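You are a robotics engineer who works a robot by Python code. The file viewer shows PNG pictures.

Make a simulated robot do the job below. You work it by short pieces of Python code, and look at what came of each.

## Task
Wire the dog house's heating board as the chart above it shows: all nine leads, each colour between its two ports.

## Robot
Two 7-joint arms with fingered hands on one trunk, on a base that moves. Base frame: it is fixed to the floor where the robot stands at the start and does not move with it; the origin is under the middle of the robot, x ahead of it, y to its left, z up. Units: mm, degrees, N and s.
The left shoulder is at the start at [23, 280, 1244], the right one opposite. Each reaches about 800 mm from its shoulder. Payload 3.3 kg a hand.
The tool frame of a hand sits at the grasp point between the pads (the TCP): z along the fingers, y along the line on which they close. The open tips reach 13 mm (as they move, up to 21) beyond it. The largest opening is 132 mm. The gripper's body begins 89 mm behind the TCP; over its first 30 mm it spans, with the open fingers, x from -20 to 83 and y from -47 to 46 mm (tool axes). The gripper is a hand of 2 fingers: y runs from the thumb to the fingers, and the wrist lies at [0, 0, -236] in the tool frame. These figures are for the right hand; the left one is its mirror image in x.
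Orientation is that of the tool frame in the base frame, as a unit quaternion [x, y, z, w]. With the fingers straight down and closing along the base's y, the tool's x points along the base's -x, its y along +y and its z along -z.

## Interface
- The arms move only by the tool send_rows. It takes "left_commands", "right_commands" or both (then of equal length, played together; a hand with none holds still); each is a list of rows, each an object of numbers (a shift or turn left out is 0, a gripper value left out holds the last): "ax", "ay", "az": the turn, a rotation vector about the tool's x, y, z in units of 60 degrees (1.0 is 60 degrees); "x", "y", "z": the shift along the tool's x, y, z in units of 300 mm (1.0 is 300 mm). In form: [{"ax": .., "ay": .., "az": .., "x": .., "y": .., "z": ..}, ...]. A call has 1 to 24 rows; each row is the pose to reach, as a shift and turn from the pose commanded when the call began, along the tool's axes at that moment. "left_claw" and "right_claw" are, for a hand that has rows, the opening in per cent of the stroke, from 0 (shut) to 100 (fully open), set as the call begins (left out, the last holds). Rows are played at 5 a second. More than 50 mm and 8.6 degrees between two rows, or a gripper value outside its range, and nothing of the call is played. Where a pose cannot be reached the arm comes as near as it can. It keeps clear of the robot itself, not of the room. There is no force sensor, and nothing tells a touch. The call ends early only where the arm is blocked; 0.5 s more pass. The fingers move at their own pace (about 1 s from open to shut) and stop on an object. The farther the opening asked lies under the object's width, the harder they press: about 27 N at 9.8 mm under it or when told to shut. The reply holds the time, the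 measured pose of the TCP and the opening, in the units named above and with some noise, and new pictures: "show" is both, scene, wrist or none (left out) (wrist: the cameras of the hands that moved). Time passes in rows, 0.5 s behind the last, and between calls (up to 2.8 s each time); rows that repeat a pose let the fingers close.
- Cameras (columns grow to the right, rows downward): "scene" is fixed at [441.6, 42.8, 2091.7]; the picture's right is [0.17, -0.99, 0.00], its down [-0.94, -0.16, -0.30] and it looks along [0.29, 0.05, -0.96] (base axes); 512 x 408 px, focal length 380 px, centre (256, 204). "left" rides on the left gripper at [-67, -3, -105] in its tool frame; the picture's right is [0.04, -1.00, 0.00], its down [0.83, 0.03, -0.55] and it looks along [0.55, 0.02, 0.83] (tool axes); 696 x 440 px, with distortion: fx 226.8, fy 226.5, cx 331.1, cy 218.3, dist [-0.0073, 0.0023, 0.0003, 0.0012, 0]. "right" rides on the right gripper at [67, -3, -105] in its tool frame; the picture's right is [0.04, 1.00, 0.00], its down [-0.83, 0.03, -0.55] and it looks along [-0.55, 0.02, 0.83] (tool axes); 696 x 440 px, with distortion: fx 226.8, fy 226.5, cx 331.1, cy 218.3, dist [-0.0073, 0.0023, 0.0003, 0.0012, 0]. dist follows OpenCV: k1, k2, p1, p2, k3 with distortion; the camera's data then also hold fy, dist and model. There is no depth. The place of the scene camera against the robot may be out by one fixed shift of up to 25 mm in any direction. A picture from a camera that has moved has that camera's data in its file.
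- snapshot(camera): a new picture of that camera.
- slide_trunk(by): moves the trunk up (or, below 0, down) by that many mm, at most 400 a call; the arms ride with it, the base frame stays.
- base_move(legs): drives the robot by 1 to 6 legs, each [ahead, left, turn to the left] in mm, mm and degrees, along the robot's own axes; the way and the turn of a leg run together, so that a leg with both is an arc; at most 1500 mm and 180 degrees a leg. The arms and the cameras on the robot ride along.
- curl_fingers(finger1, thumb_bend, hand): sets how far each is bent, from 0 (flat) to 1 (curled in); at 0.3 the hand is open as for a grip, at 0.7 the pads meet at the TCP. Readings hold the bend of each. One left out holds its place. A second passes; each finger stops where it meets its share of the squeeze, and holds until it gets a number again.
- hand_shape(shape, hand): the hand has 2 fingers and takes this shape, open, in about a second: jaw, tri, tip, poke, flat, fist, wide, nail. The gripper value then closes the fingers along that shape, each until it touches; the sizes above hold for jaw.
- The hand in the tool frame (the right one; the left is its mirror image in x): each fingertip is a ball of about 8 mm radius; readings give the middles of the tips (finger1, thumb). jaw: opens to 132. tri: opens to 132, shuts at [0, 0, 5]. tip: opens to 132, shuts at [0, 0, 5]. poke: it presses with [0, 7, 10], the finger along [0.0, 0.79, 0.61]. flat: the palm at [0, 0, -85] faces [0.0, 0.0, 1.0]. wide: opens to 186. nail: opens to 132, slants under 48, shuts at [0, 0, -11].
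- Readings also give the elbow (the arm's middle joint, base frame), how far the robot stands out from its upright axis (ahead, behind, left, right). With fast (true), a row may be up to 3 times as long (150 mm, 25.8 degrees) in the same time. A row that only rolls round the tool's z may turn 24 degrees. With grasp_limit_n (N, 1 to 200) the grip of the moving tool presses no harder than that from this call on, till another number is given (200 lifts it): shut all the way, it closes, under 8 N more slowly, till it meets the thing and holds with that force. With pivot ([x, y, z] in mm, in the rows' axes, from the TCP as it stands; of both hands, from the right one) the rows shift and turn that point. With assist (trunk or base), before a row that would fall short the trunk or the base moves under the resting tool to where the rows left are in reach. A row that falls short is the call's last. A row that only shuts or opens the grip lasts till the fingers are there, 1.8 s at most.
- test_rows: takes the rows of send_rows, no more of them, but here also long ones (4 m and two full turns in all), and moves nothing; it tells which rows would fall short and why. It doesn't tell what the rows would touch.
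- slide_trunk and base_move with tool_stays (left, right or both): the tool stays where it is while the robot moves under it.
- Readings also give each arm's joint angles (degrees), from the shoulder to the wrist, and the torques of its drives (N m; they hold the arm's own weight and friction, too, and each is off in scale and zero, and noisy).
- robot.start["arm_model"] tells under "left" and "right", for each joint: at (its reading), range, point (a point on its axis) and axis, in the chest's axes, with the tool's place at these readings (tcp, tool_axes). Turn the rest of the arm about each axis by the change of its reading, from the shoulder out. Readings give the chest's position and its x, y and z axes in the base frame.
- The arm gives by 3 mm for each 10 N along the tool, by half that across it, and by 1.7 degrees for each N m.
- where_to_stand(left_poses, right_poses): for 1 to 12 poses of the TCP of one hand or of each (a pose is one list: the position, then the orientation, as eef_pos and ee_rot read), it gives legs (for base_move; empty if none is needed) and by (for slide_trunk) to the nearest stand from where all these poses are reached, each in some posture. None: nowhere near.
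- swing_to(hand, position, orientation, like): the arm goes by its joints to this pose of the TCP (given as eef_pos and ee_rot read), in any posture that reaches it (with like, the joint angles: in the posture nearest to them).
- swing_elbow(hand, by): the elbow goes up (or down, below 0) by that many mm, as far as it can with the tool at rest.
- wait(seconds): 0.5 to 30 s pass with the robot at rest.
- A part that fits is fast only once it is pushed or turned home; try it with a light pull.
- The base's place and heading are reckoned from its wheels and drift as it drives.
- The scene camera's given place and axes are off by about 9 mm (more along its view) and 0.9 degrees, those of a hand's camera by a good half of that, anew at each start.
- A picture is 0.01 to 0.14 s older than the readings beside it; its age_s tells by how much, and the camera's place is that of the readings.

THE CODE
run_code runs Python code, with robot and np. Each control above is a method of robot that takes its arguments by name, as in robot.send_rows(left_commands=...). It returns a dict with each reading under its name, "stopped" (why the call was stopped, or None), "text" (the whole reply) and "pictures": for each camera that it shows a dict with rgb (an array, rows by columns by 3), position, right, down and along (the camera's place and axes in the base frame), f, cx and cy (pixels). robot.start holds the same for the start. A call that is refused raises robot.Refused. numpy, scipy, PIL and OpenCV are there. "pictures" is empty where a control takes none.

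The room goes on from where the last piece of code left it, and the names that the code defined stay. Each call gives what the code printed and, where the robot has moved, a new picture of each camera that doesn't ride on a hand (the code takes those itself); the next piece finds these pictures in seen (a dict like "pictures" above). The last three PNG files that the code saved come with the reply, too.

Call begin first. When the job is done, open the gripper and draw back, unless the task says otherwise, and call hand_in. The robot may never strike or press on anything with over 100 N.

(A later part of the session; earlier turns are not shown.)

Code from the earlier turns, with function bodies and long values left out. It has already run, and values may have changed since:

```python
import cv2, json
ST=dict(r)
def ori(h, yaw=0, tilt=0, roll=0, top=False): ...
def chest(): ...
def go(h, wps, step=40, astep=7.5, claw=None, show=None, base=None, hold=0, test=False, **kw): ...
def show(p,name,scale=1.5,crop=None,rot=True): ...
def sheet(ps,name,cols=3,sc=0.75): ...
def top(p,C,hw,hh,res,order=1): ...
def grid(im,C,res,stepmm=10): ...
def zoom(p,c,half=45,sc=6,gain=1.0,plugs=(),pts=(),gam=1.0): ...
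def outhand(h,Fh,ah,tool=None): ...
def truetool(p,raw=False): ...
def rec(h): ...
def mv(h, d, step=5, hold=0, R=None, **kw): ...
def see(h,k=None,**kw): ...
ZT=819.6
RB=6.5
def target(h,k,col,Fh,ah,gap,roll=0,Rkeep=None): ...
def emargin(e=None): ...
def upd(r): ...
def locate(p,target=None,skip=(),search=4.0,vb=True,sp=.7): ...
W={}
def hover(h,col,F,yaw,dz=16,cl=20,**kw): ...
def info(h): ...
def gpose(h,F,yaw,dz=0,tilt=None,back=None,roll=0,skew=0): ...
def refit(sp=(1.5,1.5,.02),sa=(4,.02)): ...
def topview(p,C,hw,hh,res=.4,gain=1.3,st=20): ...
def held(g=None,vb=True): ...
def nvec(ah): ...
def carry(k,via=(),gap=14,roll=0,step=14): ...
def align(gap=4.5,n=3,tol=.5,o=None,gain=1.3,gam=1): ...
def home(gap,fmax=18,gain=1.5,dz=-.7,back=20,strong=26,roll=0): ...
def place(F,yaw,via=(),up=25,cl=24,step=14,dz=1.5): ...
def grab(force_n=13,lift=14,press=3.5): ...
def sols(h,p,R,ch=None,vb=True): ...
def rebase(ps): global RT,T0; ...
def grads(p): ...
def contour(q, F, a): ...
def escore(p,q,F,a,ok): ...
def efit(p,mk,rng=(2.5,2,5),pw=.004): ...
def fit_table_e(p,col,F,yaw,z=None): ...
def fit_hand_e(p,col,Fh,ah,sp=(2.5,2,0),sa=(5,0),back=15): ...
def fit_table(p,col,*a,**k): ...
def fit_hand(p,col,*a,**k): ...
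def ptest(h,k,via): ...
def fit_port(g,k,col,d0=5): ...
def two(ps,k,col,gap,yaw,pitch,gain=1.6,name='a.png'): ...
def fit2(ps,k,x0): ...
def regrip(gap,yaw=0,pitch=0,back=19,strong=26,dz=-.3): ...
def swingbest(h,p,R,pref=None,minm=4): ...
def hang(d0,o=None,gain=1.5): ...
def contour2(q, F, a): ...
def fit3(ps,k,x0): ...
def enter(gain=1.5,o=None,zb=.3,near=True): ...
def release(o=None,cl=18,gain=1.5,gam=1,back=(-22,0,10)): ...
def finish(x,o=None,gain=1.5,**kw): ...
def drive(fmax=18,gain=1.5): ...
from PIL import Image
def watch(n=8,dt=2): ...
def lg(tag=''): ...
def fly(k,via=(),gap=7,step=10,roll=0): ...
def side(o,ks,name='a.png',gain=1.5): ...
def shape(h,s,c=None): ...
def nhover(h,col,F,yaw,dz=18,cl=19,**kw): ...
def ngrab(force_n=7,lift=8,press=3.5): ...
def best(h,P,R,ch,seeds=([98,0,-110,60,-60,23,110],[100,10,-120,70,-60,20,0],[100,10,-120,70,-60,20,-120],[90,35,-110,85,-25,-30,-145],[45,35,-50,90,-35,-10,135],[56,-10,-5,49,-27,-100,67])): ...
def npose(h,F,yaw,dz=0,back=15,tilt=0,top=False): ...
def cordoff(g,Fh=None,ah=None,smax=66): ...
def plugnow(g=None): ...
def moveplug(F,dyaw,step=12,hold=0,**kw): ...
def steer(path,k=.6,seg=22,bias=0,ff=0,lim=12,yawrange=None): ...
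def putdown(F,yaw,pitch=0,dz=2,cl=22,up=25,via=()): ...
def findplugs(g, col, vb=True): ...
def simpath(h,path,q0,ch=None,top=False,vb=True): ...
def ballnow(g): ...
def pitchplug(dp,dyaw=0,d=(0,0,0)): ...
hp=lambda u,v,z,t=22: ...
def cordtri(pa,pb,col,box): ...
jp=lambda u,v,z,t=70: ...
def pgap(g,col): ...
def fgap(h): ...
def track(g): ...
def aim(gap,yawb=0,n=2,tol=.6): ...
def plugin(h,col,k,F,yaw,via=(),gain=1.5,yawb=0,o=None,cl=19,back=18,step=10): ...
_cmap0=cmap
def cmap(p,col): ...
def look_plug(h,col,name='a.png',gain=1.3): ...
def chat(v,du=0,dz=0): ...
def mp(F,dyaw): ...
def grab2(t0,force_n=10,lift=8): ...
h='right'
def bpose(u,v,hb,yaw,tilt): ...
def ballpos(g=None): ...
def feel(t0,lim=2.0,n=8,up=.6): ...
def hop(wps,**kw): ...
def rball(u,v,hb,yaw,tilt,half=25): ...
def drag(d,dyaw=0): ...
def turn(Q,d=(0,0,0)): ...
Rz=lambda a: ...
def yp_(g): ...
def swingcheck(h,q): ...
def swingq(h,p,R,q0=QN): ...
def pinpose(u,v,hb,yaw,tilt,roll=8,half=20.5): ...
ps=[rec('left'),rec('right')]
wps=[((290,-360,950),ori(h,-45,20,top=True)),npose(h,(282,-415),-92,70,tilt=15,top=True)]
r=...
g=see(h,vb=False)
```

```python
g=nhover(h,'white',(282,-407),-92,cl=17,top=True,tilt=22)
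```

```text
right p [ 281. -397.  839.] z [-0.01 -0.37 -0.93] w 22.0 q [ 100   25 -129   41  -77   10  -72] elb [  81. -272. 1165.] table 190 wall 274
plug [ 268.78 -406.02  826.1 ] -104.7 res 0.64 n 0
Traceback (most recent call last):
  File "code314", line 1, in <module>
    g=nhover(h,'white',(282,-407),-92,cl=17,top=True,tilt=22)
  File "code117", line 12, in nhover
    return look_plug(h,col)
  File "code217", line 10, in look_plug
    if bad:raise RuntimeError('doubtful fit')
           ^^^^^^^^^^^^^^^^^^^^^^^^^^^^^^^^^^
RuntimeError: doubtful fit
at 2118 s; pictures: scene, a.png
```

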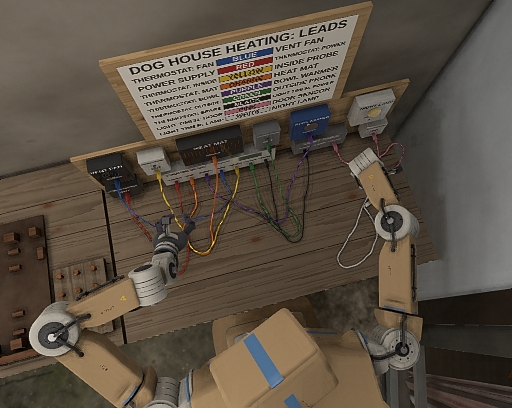

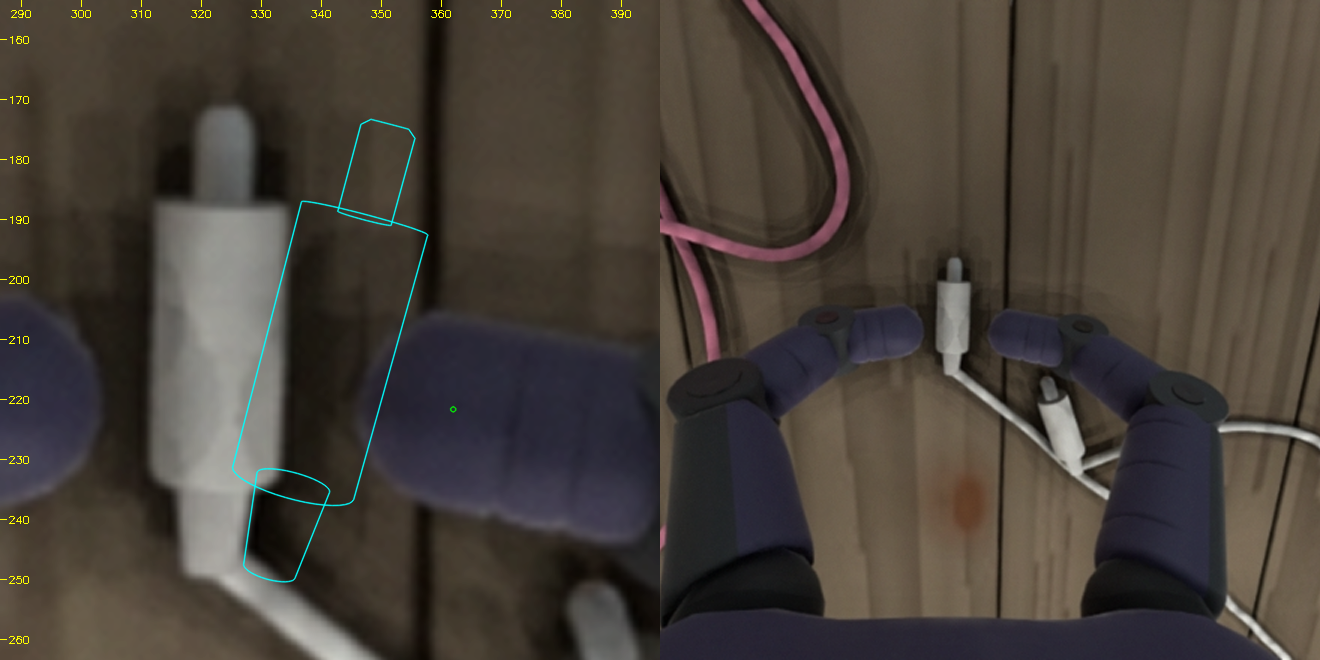

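```python
g=W['g'];I=g['rgb']
print(I[200,306:342:2].tolist());print('pin',I[178,324],'finger',I[220,360],I[220,295],'table',I[150,300],I[100,450],'cord',I[256,336])
def cmap(p,col):
    if col=='white':
        I=p['rgb'].astype(float);R,G,B=I[...,0],I[...,1],I[...,2];mn=I.min(2);sat=(I.max(2)-mn)/(I.max(2)+8)
        return np.clip((mn-45)/30,0,1)*np.clip((.2-sat)/.08,0,1)
    m=_cmap0(p,col)
    return np.clip((m-.08)/.72,0,1) if col=='yellow' else m
m=cmap(g,'white');Image.fromarray(cv2.resize((m*255).astype(np.uint8),None,fx=1.8,fy=1.8)).save('b.png')
g=look_plug(h,'white')
```

```text
[[30, 25, 19], [26, 23, 18], [22, 19, 13], [41, 38, 34], [75, 73, 68], [86, 84, 79], [105, 103, 99], [113, 111, 107], [115, 115, 111], [116, 117, 113], [115, 115, 112], [110, 109, 106], [104, 104, 101], [98, 98, 94], [61, 60, 56], [20, 16, 11], [21, 18, 13], [26, 22, 16]]
pin [80 81 80] finger [30 29 41] [37 36 50] table [61 54 43] [67 60 48] cord [125 125 120]
plug [ 283.03 -407.77  826.1 ] -92.0 res 1.26 n 0
at 2118 s; pictures: b.png, a.png
```

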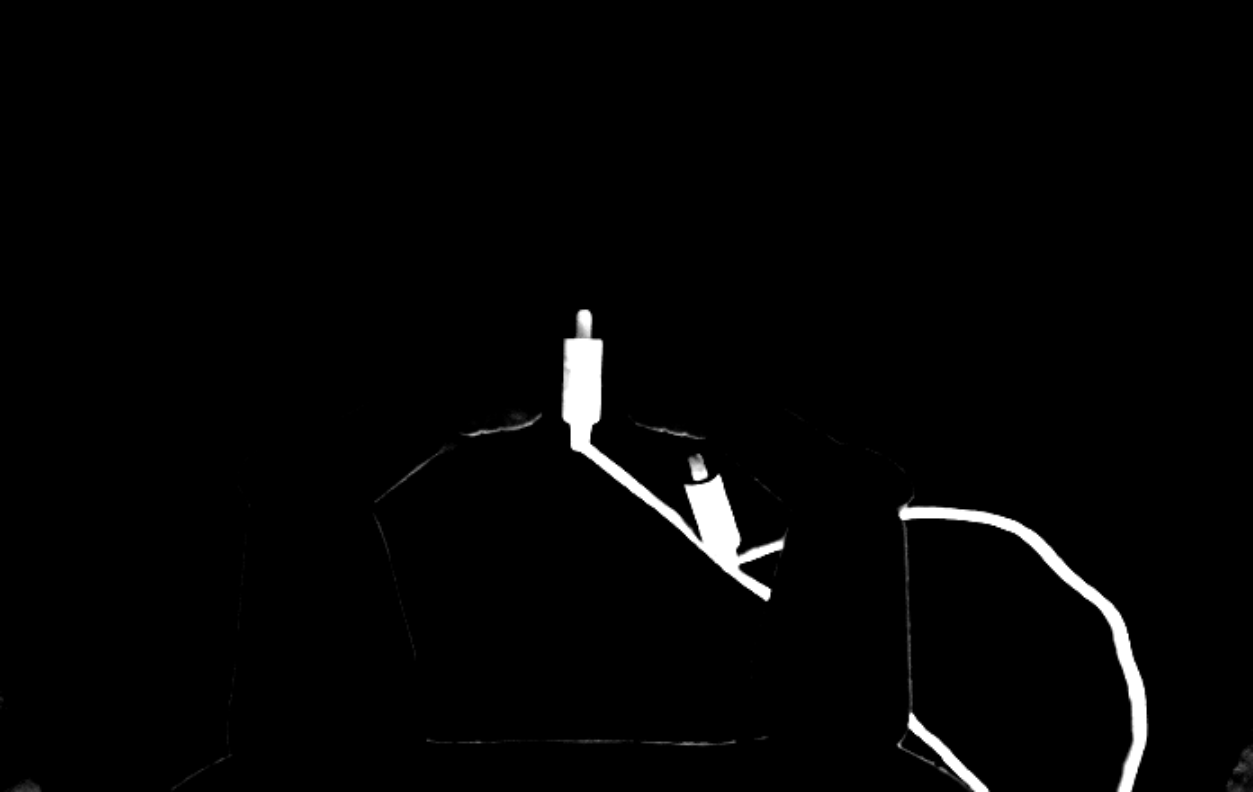

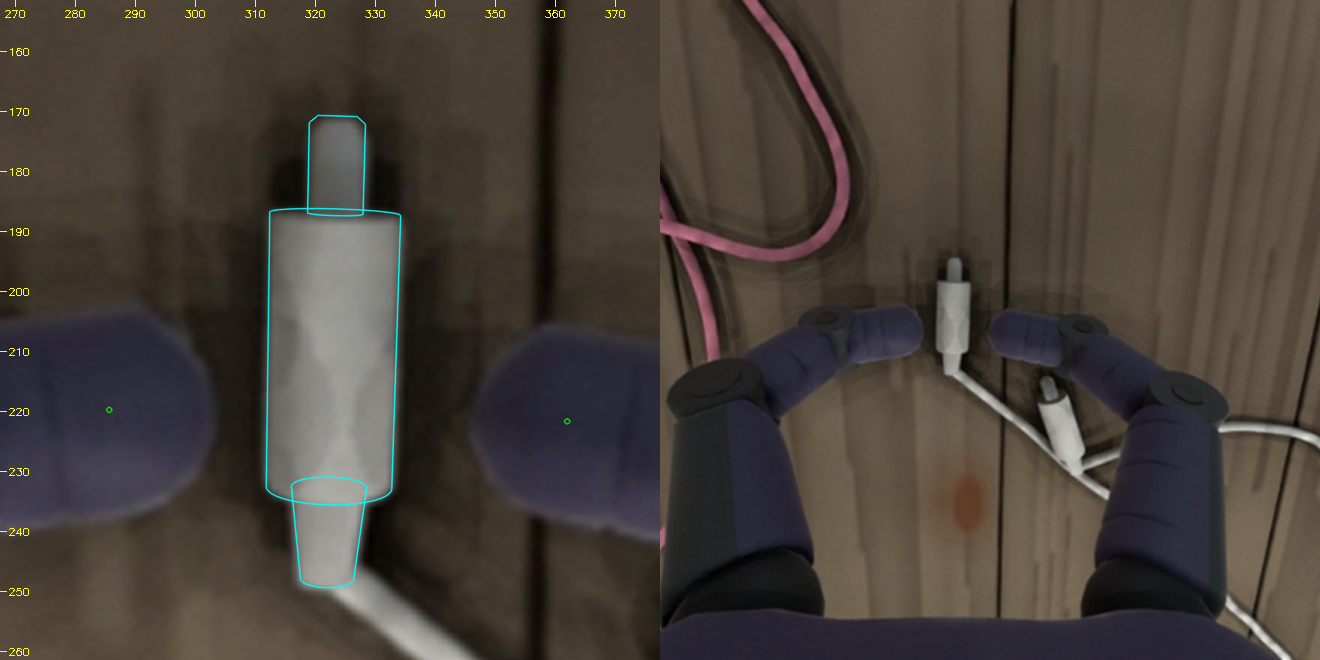

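```python
ngrab(7,12,press=4.5)
```

```text
touch 4 [-0.2   0.49 -6.43] ball height 8.7 n 0
held [14.11 -1.13 -3.76] [ 0.93 -0.01  0.37] w 11.0 ball 8.13 res 1.20 [-0.44 -0.31 -3.89]
  held t=2124 w=9.8 [0.65 0.08 0.72] [[-1.1, 11.1, -11.4], [-0.2, -13.9, -12.7]]
at 2124 s; pictures: scene, a.png
```

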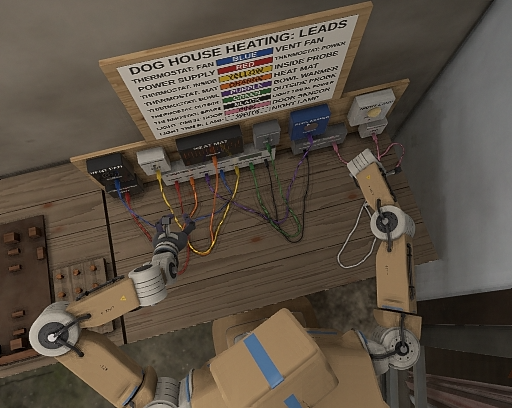

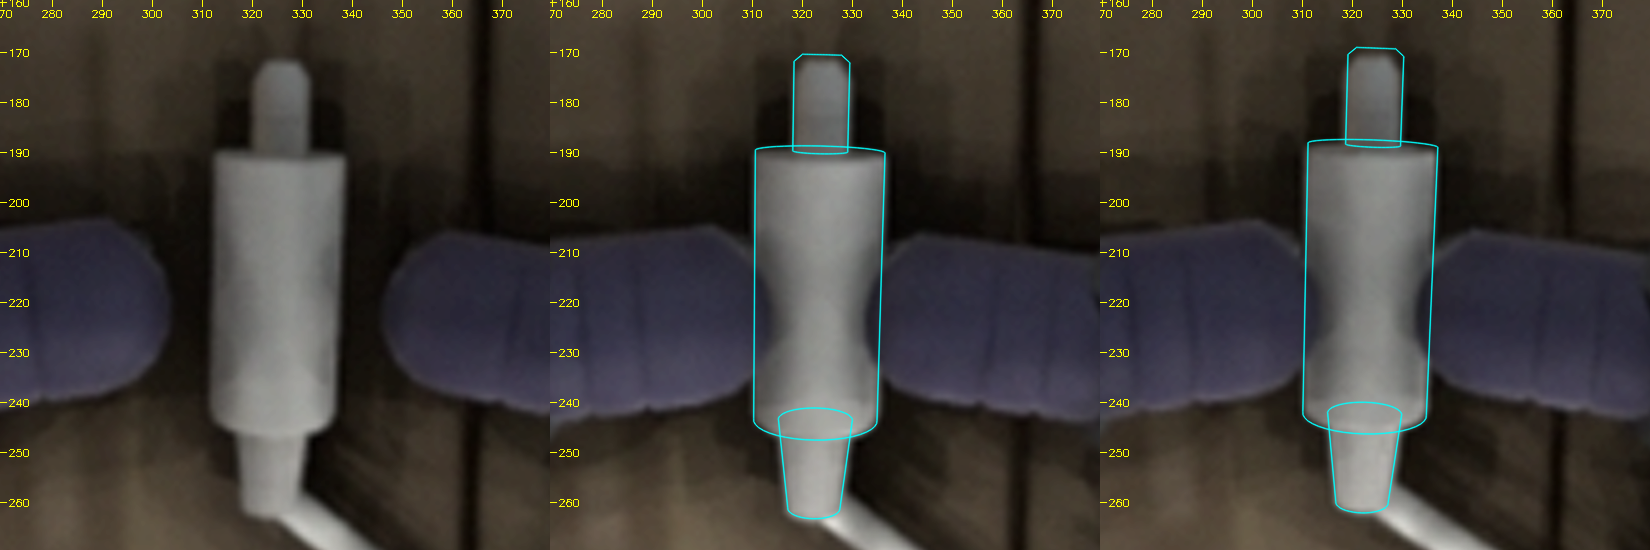

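```python
mp((296,-392,7),24);mp((312,-362,7),24);mp((332,-325,7),20);mp((350,-290,6),10)
show(W['g'],'b.png',1.5,rot=False)
putdown((352,-296),-12,dz=2,up=40,cl=19)
ims=[]
for i in range(3):
    g=see(h,vb=False);r_=findplugs(g,'white');ims.append(g);upd(robot.wait(seconds=4))
show(g,'a.png',1.6,rot=False)
```

```text
[ 294. -393.  833.] -68 [-0.1 -0.  -0. ] cord -32.0 9.8
[ 312. -361.  833.] -44 [-0.1 -0.  -0.1] cord -19.0 9.8
[ 331. -324.  833.] -24 [-0.  -0.  -0.1] cord -10.0 9.8
[ 351. -290.  834.] -15 [-0.4  0.1  0.3] cord 0.0 9.9
right p [ 340. -295.  818.] z [ 0.37 -0.08 -0.93] w 9.9 q [ 102   39 -123   73  -51   -2 -133] elb [  47. -332. 1177.] table 170 wall 201
  held t=2131 w=9.9 [ 0.26 -0.03  0.01] [[-0.2, 11.3, -10.5], [-0.2, -13.9, -12.7]]
white [ 258.5 -361.   826.1] -73.2 res 1.24 137
white [ 349.9 -295.7  826.1] -13.5 res 1.38 123
white [ 258.5 -360.9  826.1] -73.4 res 1.23 128
white [ 349.9 -295.7  826.1] -13.5 res 1.36 118
white [ 258.4 -360.9  826.1] -73.5 res 1.22 128
white [ 349.9 -295.7  826.1] -13.5 res 1.35 118
at 2146 s; pictures: scene, b.png, a.png
```

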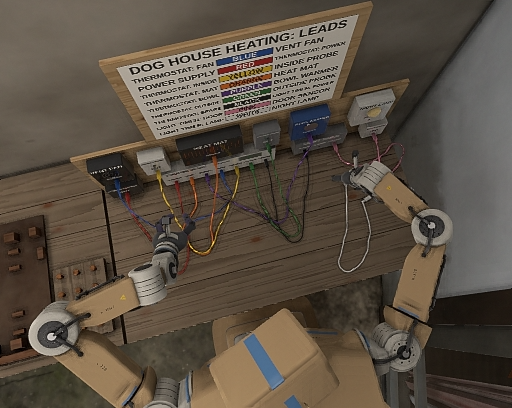

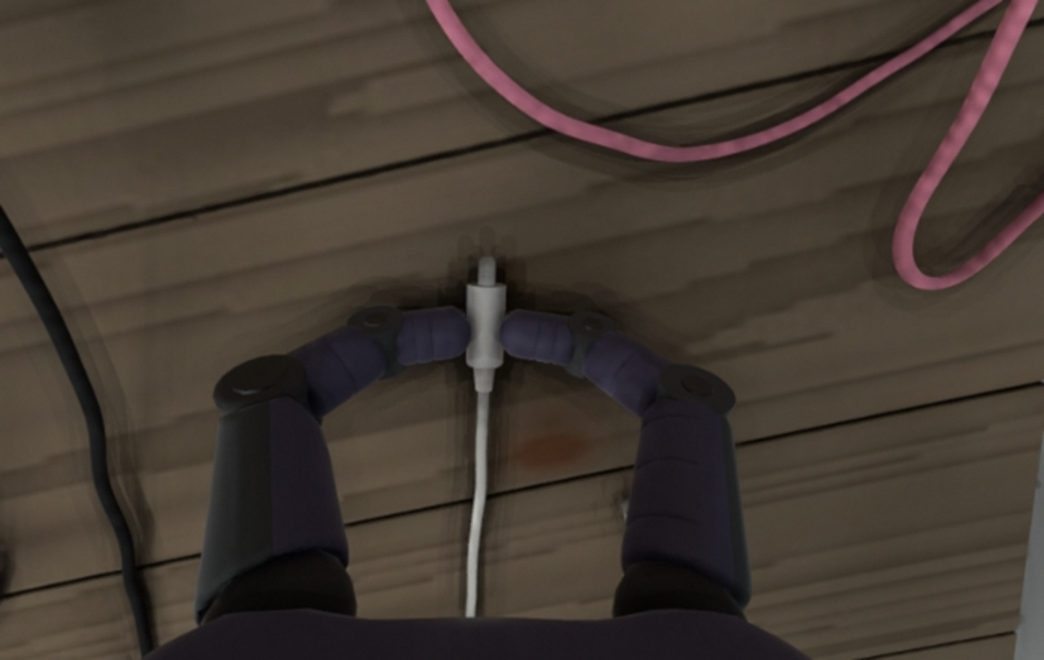

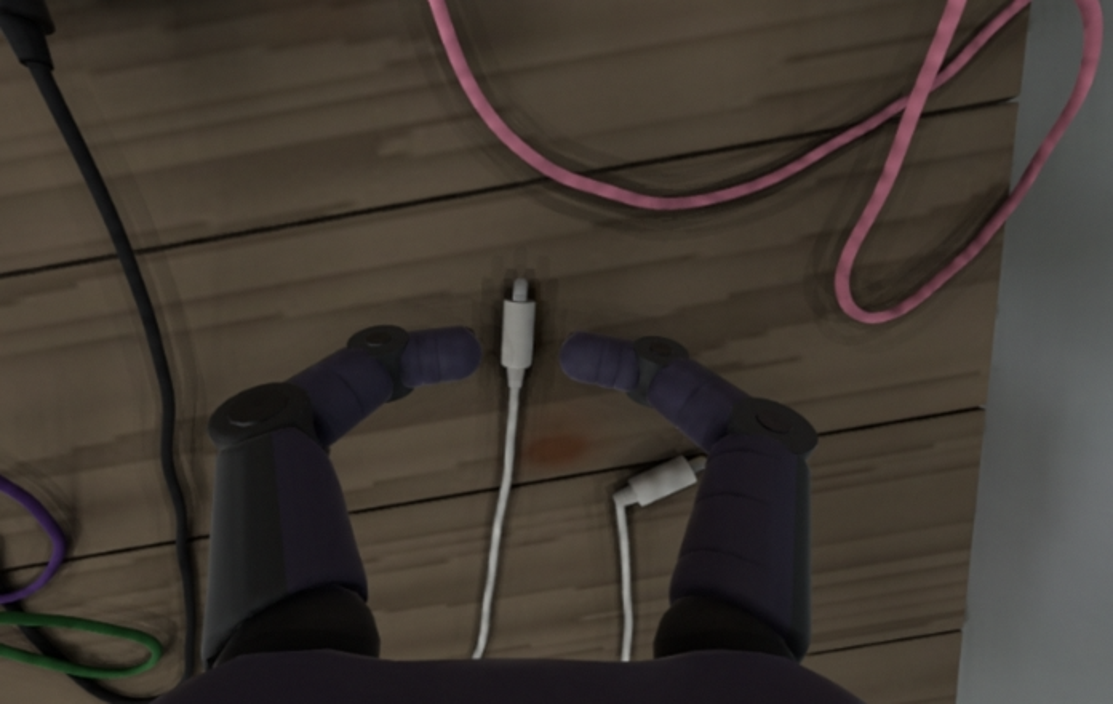

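```python
F,yaw=r_[1];TILT=70
mv(h,[-40,0,60],step=20);shape(h,'jaw',30);info(h)
print('hover');S=sols(h,*gpose(h,F,yaw,95))
for s in S:print('   path',np.round(swingcheck(h,s[0])))
print('grip');sols(h,*gpose(h,F,yaw,0))
print('port');P,R=target('right','llamp','white',np.array([5,0,21]),np.array([.34,0,.94]),0);sols(h,P,R)
```

```text
right p [ 301. -295.  917.] z [ 0.37 -0.08 -0.93] w 38.6 q [ 117   46 -120   89  -65   -1 -128] elb [   9. -362. 1233.] table 269 wall 156
hover
   [  97.   61. -132.  116.   18.  -63. -170.] elb [ -35. -414. 1146.] margin 2 table 138 wall 87
   [ 11.  27.  -8. 117.   8. -57. 115.] elb [-129. -296.  897.] margin 27 table 60 wall 168
   [ 43.  63. -65. 116.  18. -60. 159.] elb [ -87. -415. 1040.] margin 13 table 129 wall 65
   [ -61.  139.   15.  116.   13.  -65. -138.] elb [  16. -358. 1227.] margin 5 table 138 wall 163
   [ 11.  10.   5. 117.   3. -56.  98.] elb [-123. -221.  872.] margin 27 table 41 wall 245
   path [377. 892.  87. 138. 339.]
   path [396. 887. 153.  55. 339.]
   path [379. 873.  65. 129. 339.]
   path [339. 777. -16. 114. 339.]
   path [403. 896. 153.  30. 339.]
grip
   [  86.   47. -146.  101.   43.  -61. -172.] elb [  11. -372. 1104.] margin 0 table 43 wall 146
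   [  5.  22. -10. 103.  14. -38. 109.] elb [-154. -270.  880.] margin 41 table 20 wall 185
   [ 34.  54. -72. 101.  37. -48. 148.] elb [ -86. -387.  991.] margin 24 table 33 wall 94
port
   [  86.   40. -127.   79.   14.  -36. -161.] elb [  39. -342. 1109.] margin 11 table 80 wall 188
   [ 30.  20. -13.  79.  -7. -32. 117.] elb [ -43. -263.  919.] margin 43 table 45 wall 234
   [ 28.  10.   2.  79. -11. -34. 101.] elb [ -42. -219.  905.] margin 33 table 31 wall 279
   [ 41.  37. -47.  79.   1. -31. 146.] elb [ -27. -330.  973.] margin 26 table 79 wall 174
at 2151 s; pictures: scene
```

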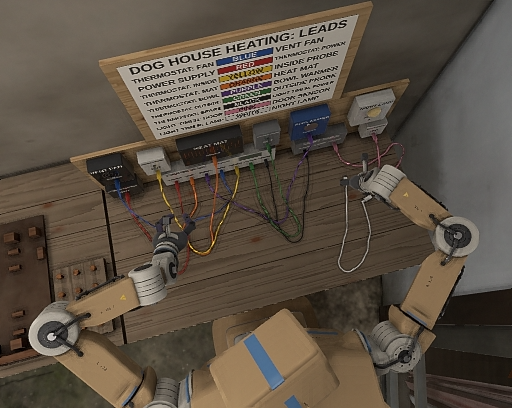

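```python
mv(h,[-45,20,55],step=20);info(h)
p,R=gpose(h,F,yaw,135);swingq(h,p+np.array([-25,5,0]),R,[18,30,-22,122,12,-65,118])
go(h,gpose(h,F,yaw,80),step=20,hold=1);info(h)
g=see(h,vb=False);F,yaw,e=fit_table(g,'white',F,yaw);print(F,yaw,e);show(g,'a.png',1.6,rot=False)
```

```text
right p [ 257. -276.  971.] z [ 0.37 -0.08 -0.93] w 38.6 q [ 128   50 -118  104  -74    2 -118] elb [ -23. -373. 1262.] table 325 wall 132
plan [ 10.  27.  -4. 127.   3. -67. 117.] 0.1 [-130. -299.  898.] 17 path maxu,minz,wall,table [365. 946. 129.  56. 314.]
right p [ 301. -285.  965.] z [ 0.91 -0.21 -0.34] w 38.5 q [ 14  49 -17 127  -1 -66 145] elb [-132. -378.  964.] table 119 wall 85
right p [ 327. -292.  910.] z [ 0.91 -0.23 -0.34] w 38.5 q [ 16  46 -28 115  17 -56 134] elb [-122. -365.  950.] table 91 wall 102
[ 351.56 -297.13  826.1 ] -12.516224307549557 1.4291354889168417
at 2158 s; pictures: scene, a.png
```

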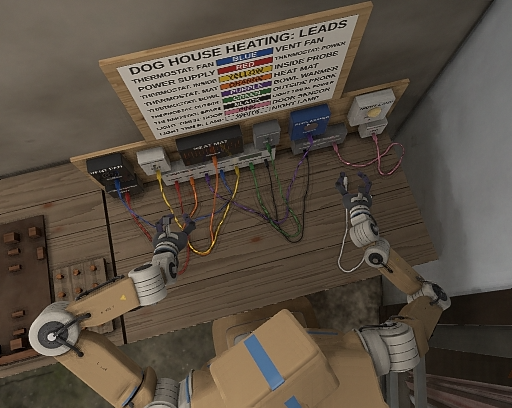

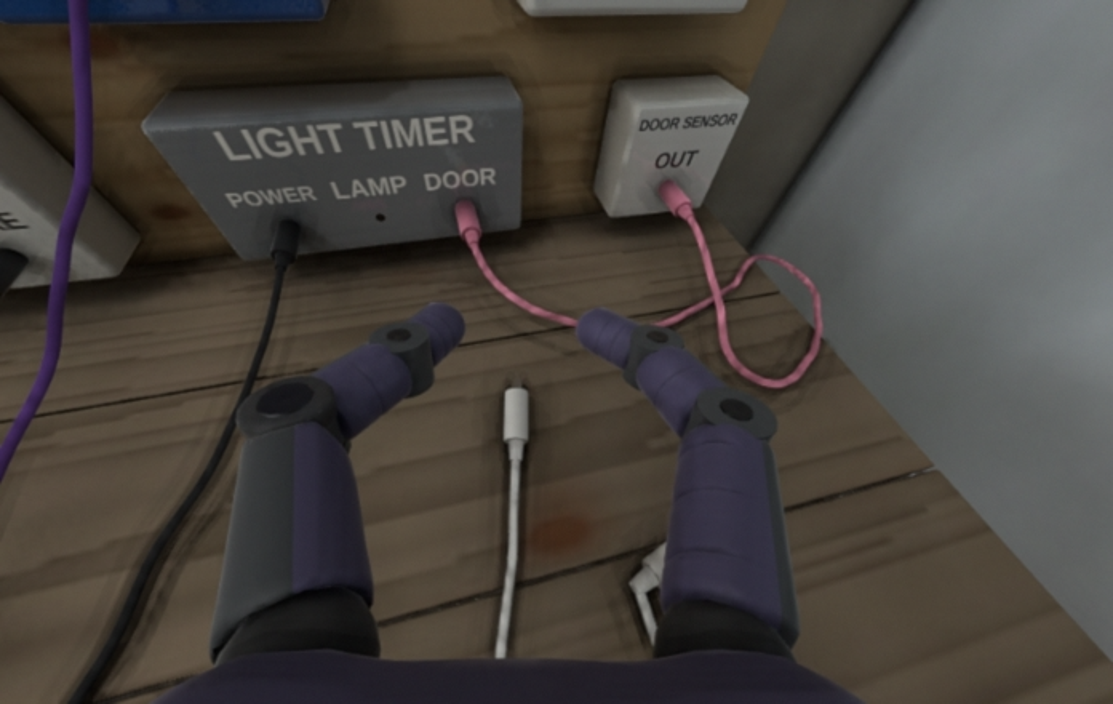

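```python
via=[((340,-275,862),ori(h,-8,TILT,top=True)),((385,-240,870),ori(h,-2,TILT,top=True))]
go(h,gpose(h,F,yaw,45,back=18),step=20,claw=19,hold=2,grasp_limit_n=13)
hover(h,'white',F,yaw,cl=19,back=18)
assert ptest(h,'llamp',via)
grab(force_n=10,lift=8,press=5);g0=pgap(W['g'],'white')
for wp in via:
    r=go(h,wp,step=10,astep=4);g=see(h,vb=False);print(track(g),'gap %.1f/%.1f'%(pgap(g,'white'),g0),'cord %.0f'%cordoff(g),ST['right_width'])
    assert not r.get('stopped')
fly('llamp');g=W['g']
sheet([zoom(g,np.array([325,190]),50,7,1.6,ov) for ov in([(*outhand(None,W['Fh'],W['ah'],truetool(g)),'white')],[])],'b.png',2,1)
```

```text
right p [ 330. -293.  845.] z [ 0.92 -0.2  -0.34] w 24.3 q [ 13  43 -33 105  23 -43 131] elb [-129. -354.  934.] table 42 wall 109
plug [ 351.92 -297.57  826.1 ] -13.1 res 1.31 n 9
every row is in reach
plug [ 352.14 -297.53  826.1 ] -13.1 res 1.33 n 3
touch 5 [ 2.81 -0.57 -5.86] ball height 8.5 n 0 roll -0.4
held [ 3.51 -0.26 21.57] [ 0.33 -0.01  0.94] w 6.6 ball 8.56 res 1.28 [ 2.13 -1.8  -6.03]
  held t=2167 w=6.7 [ 0.    0.15 -0.07] [[0.4, 11.6, 5.2], [0.6, -13.0, 5.8]]
[ 0.05 -0.06  0.18] gap 17.5/17.0 cord 3 6.7
[ 0.1   0.06 -0.16] gap 17.5/17.0 cord 3 6.7
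right p [ 439. -234.  867.] z [ 0.94 -0.01 -0.33] w 6.7 q [ 33  33 -34  83   0 -32 136] elb [ -47. -313.  951.] table 74 wall 183
 arrived [-0.01  0.01 -0.03] gap px 16.0
at 2172 s; pictures: scene, a.png, b.png
```

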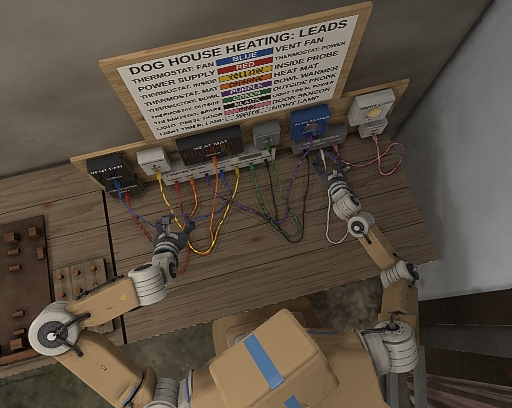

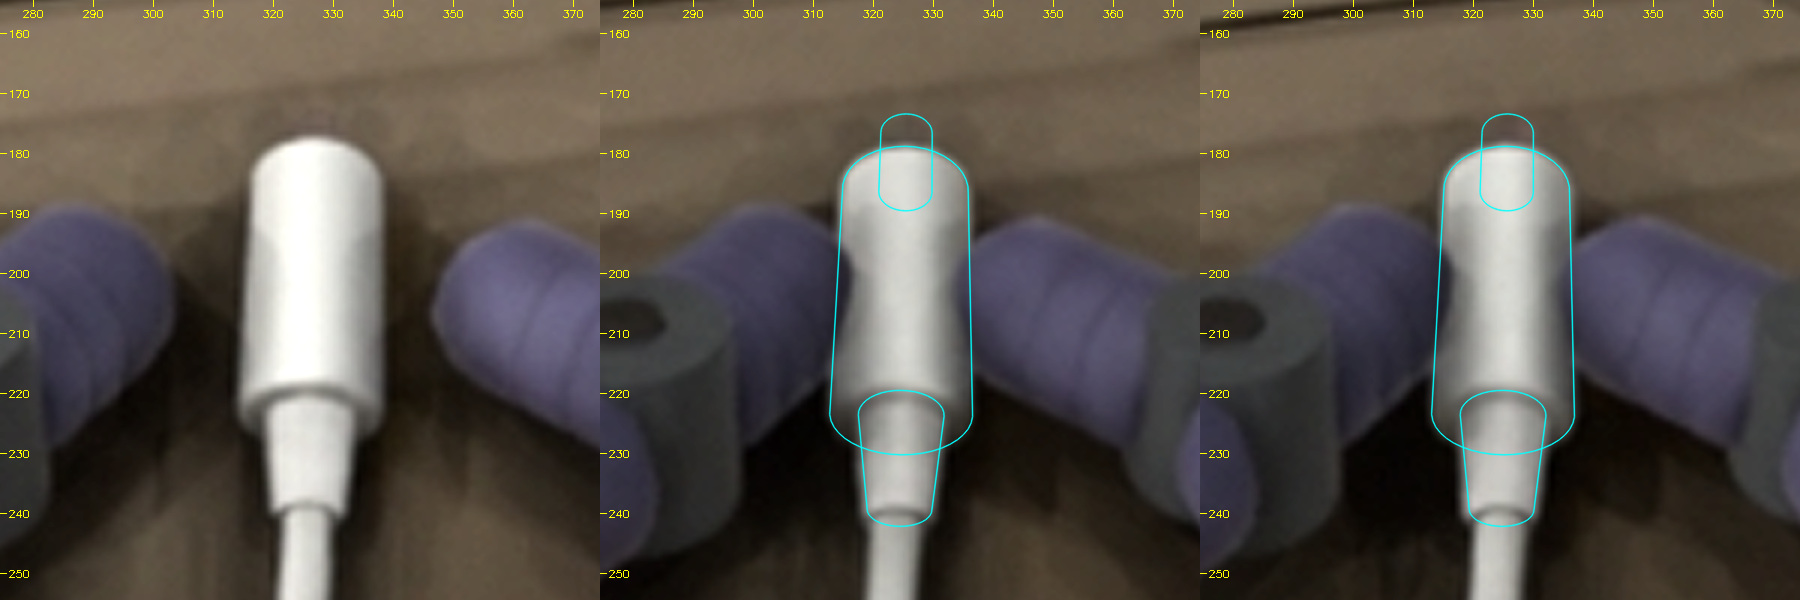

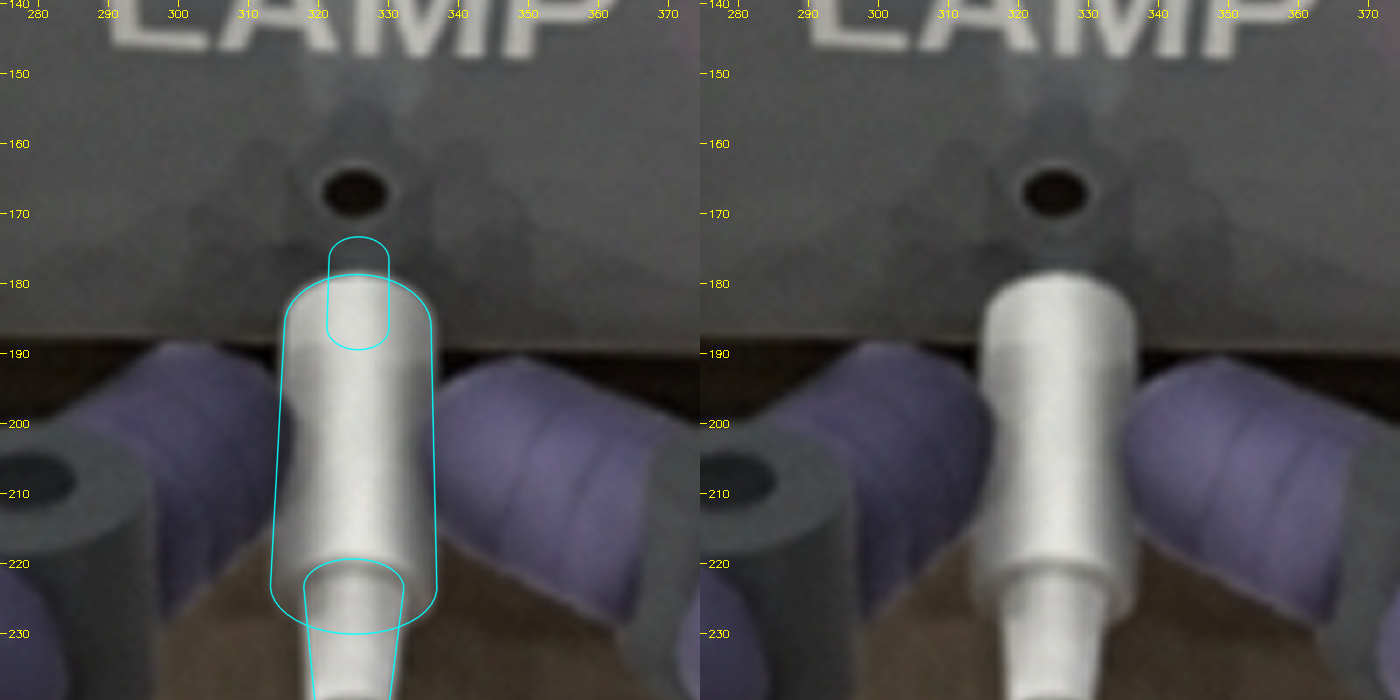

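```python
import inspect
h='right'
aim(6,0); x=enter(1.6); print(x)
```

```text
aim [-6.46 -0.37 -1.57] [-0.25  0.05] 12
 aim [-6.86 -1.54  0.66] [-0.32  0.03] 12
 aim [-6.02  0.31  0.08] [-0.31  0.07] 12
 near [-1.2  -0.01 -0.74]
 f [0.58 0.02 0.23] hand [ 2.08  0.28 -0.72] plug [ 2.    0.32 -0.42] slip -0.1 yaw -0.1 lost -0.2
 f [ 6.49 -0.28 -0.87] hand [ 3.18 -0.36 -1.02] plug [ 2.2   0.1  -0.73] slip -1.0 yaw -1.0 lost 1.8
 f [ 6.07 -0.07 -0.14] hand [4.66 0.07 0.23] plug [2.79 0.16 0.53] slip -1.9 yaw -0.5 lost 3.4
 f [12.84  0.18 -1.9 ] hand [6.5  0.28 0.69] plug [3.86 0.29 0.99] slip -2.6 yaw -0.7 lost 4.5
hang gap,yaw,pitch [ 5.61  0.9  -2.24  0.    0.1 ] -2.36
[ 5.61  0.9  -2.24  0.    0.1 ]
at 2180 s; pictures: scene, c.png, b.png
```

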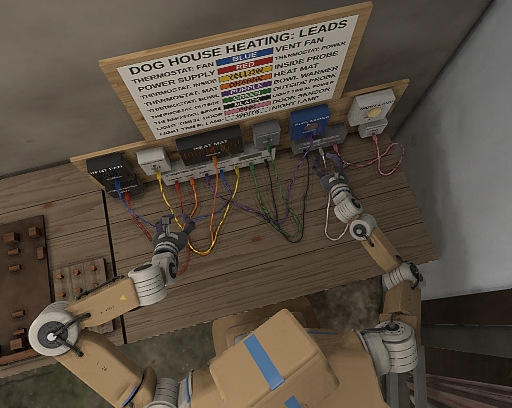

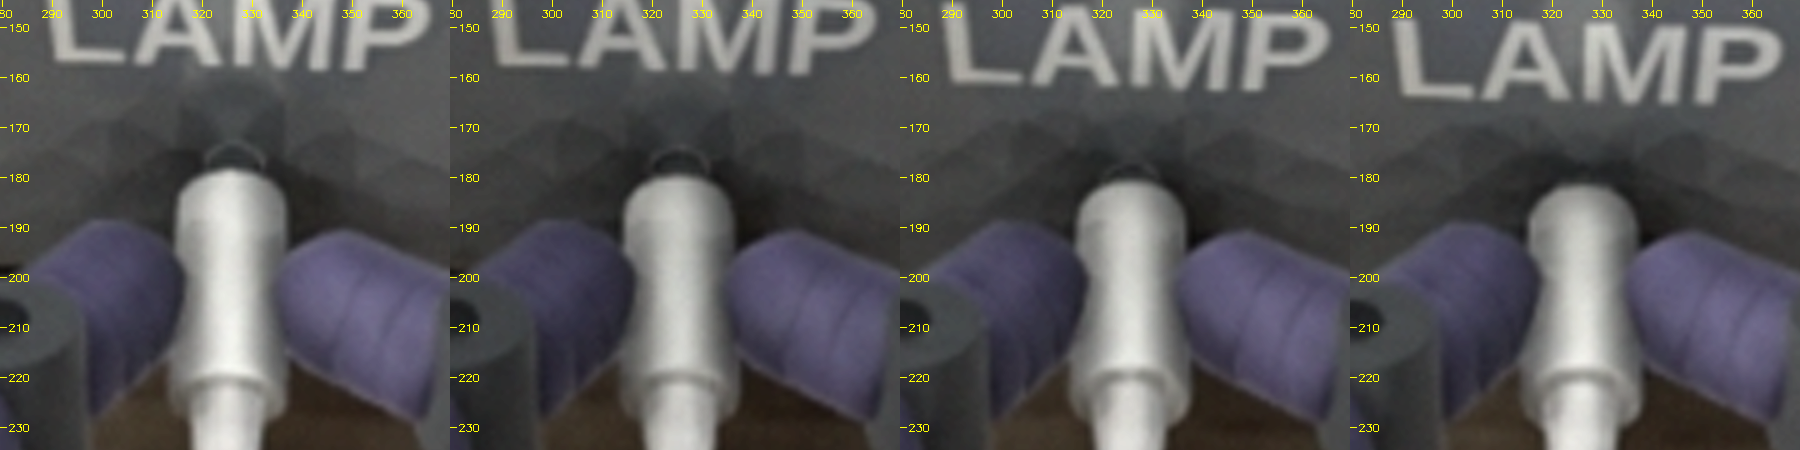

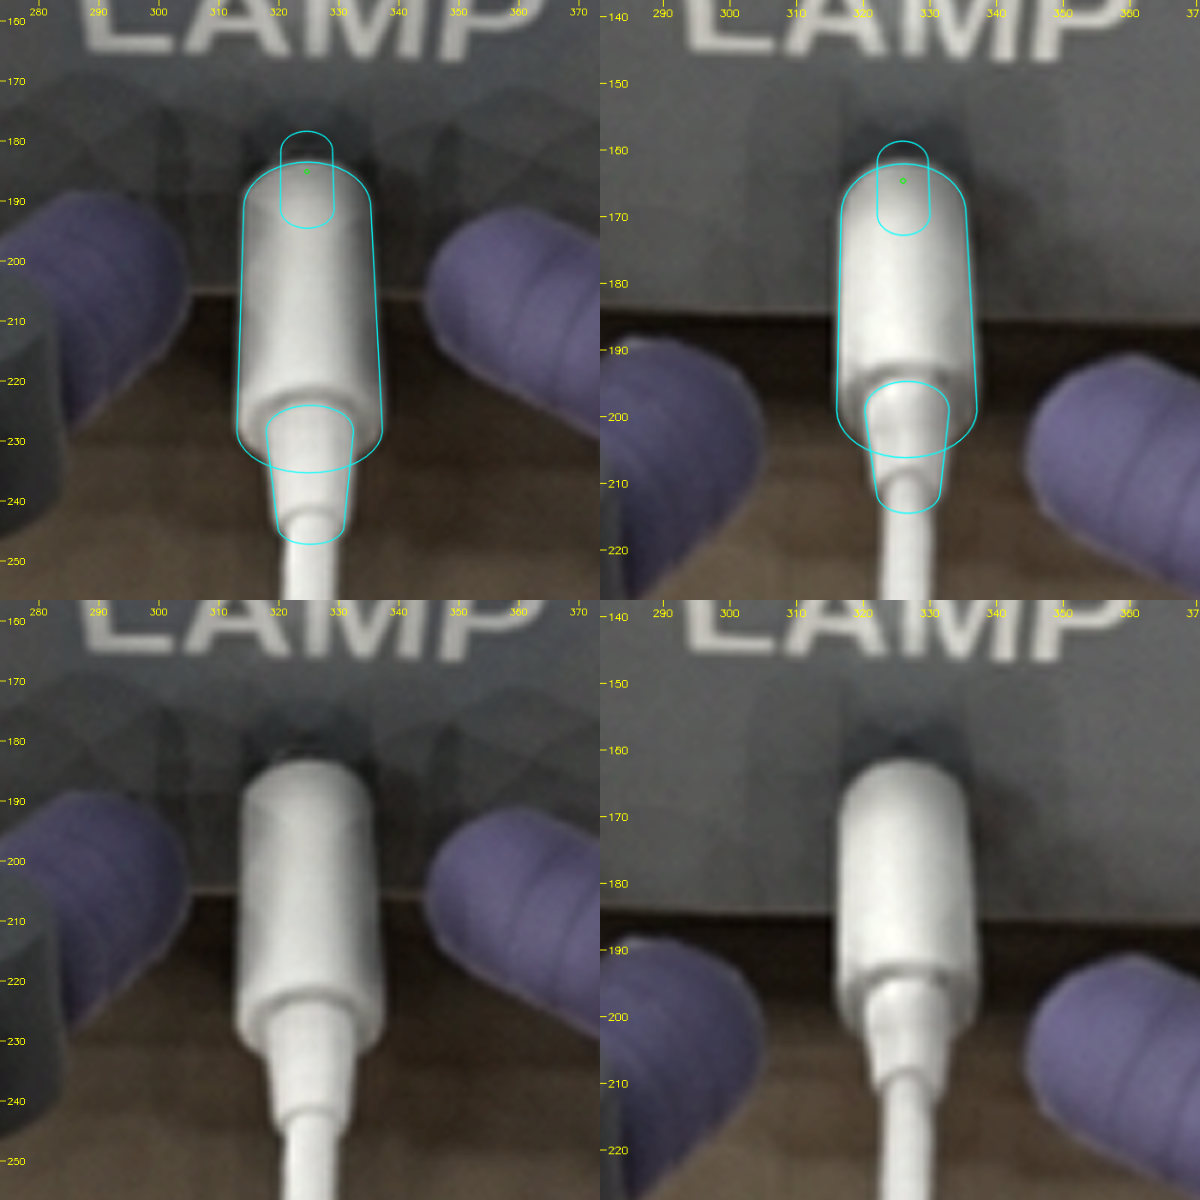

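```python
ok=finish(x,None,1.5,back=20,tilt=66); print(ok)
```

```text
regrip off [ 1.07 -0.46  0.28] 11
closed [-1.61 -0.55  0.79] 8.2
 f [5.48 0.31 0.74] hand [-4.8   0.17 -0.32] plug gap 4.3 slip 0.6
 f [ 9.08 -0.6   1.54] hand [-3.68  0.18 -0.53] plug gap 3.6 slip 0.2
 f [11.71 -1.    2.21] hand [-2.68  0.24 -0.85] plug gap 2.7 slip -0.0
 f [16.91 -1.04  2.3 ] hand [-1.72  0.36 -0.98] plug gap 2.1 slip -0.3
 f [ 7.44 -2.13  5.85] hand [ 1.9   0.54 -1.15] plug gap -1.1 slip -0.7
 f [15.15 -1.66  5.89] hand [ 2.62  0.84 -1.57] plug gap -1.6 slip -1.0
 f [19.68 -1.67  6.28] hand [ 3.61  0.55 -2.02] plug gap -1.9 slip -1.7
unloaded 10.3 [ 0.56 -1.26  9.62]
hang gap,yaw,pitch [ 1.17  1.15 -5.3   0.05  0.06] -2.04
True
at 2191 s; pictures: scene, a.png, b.png
```

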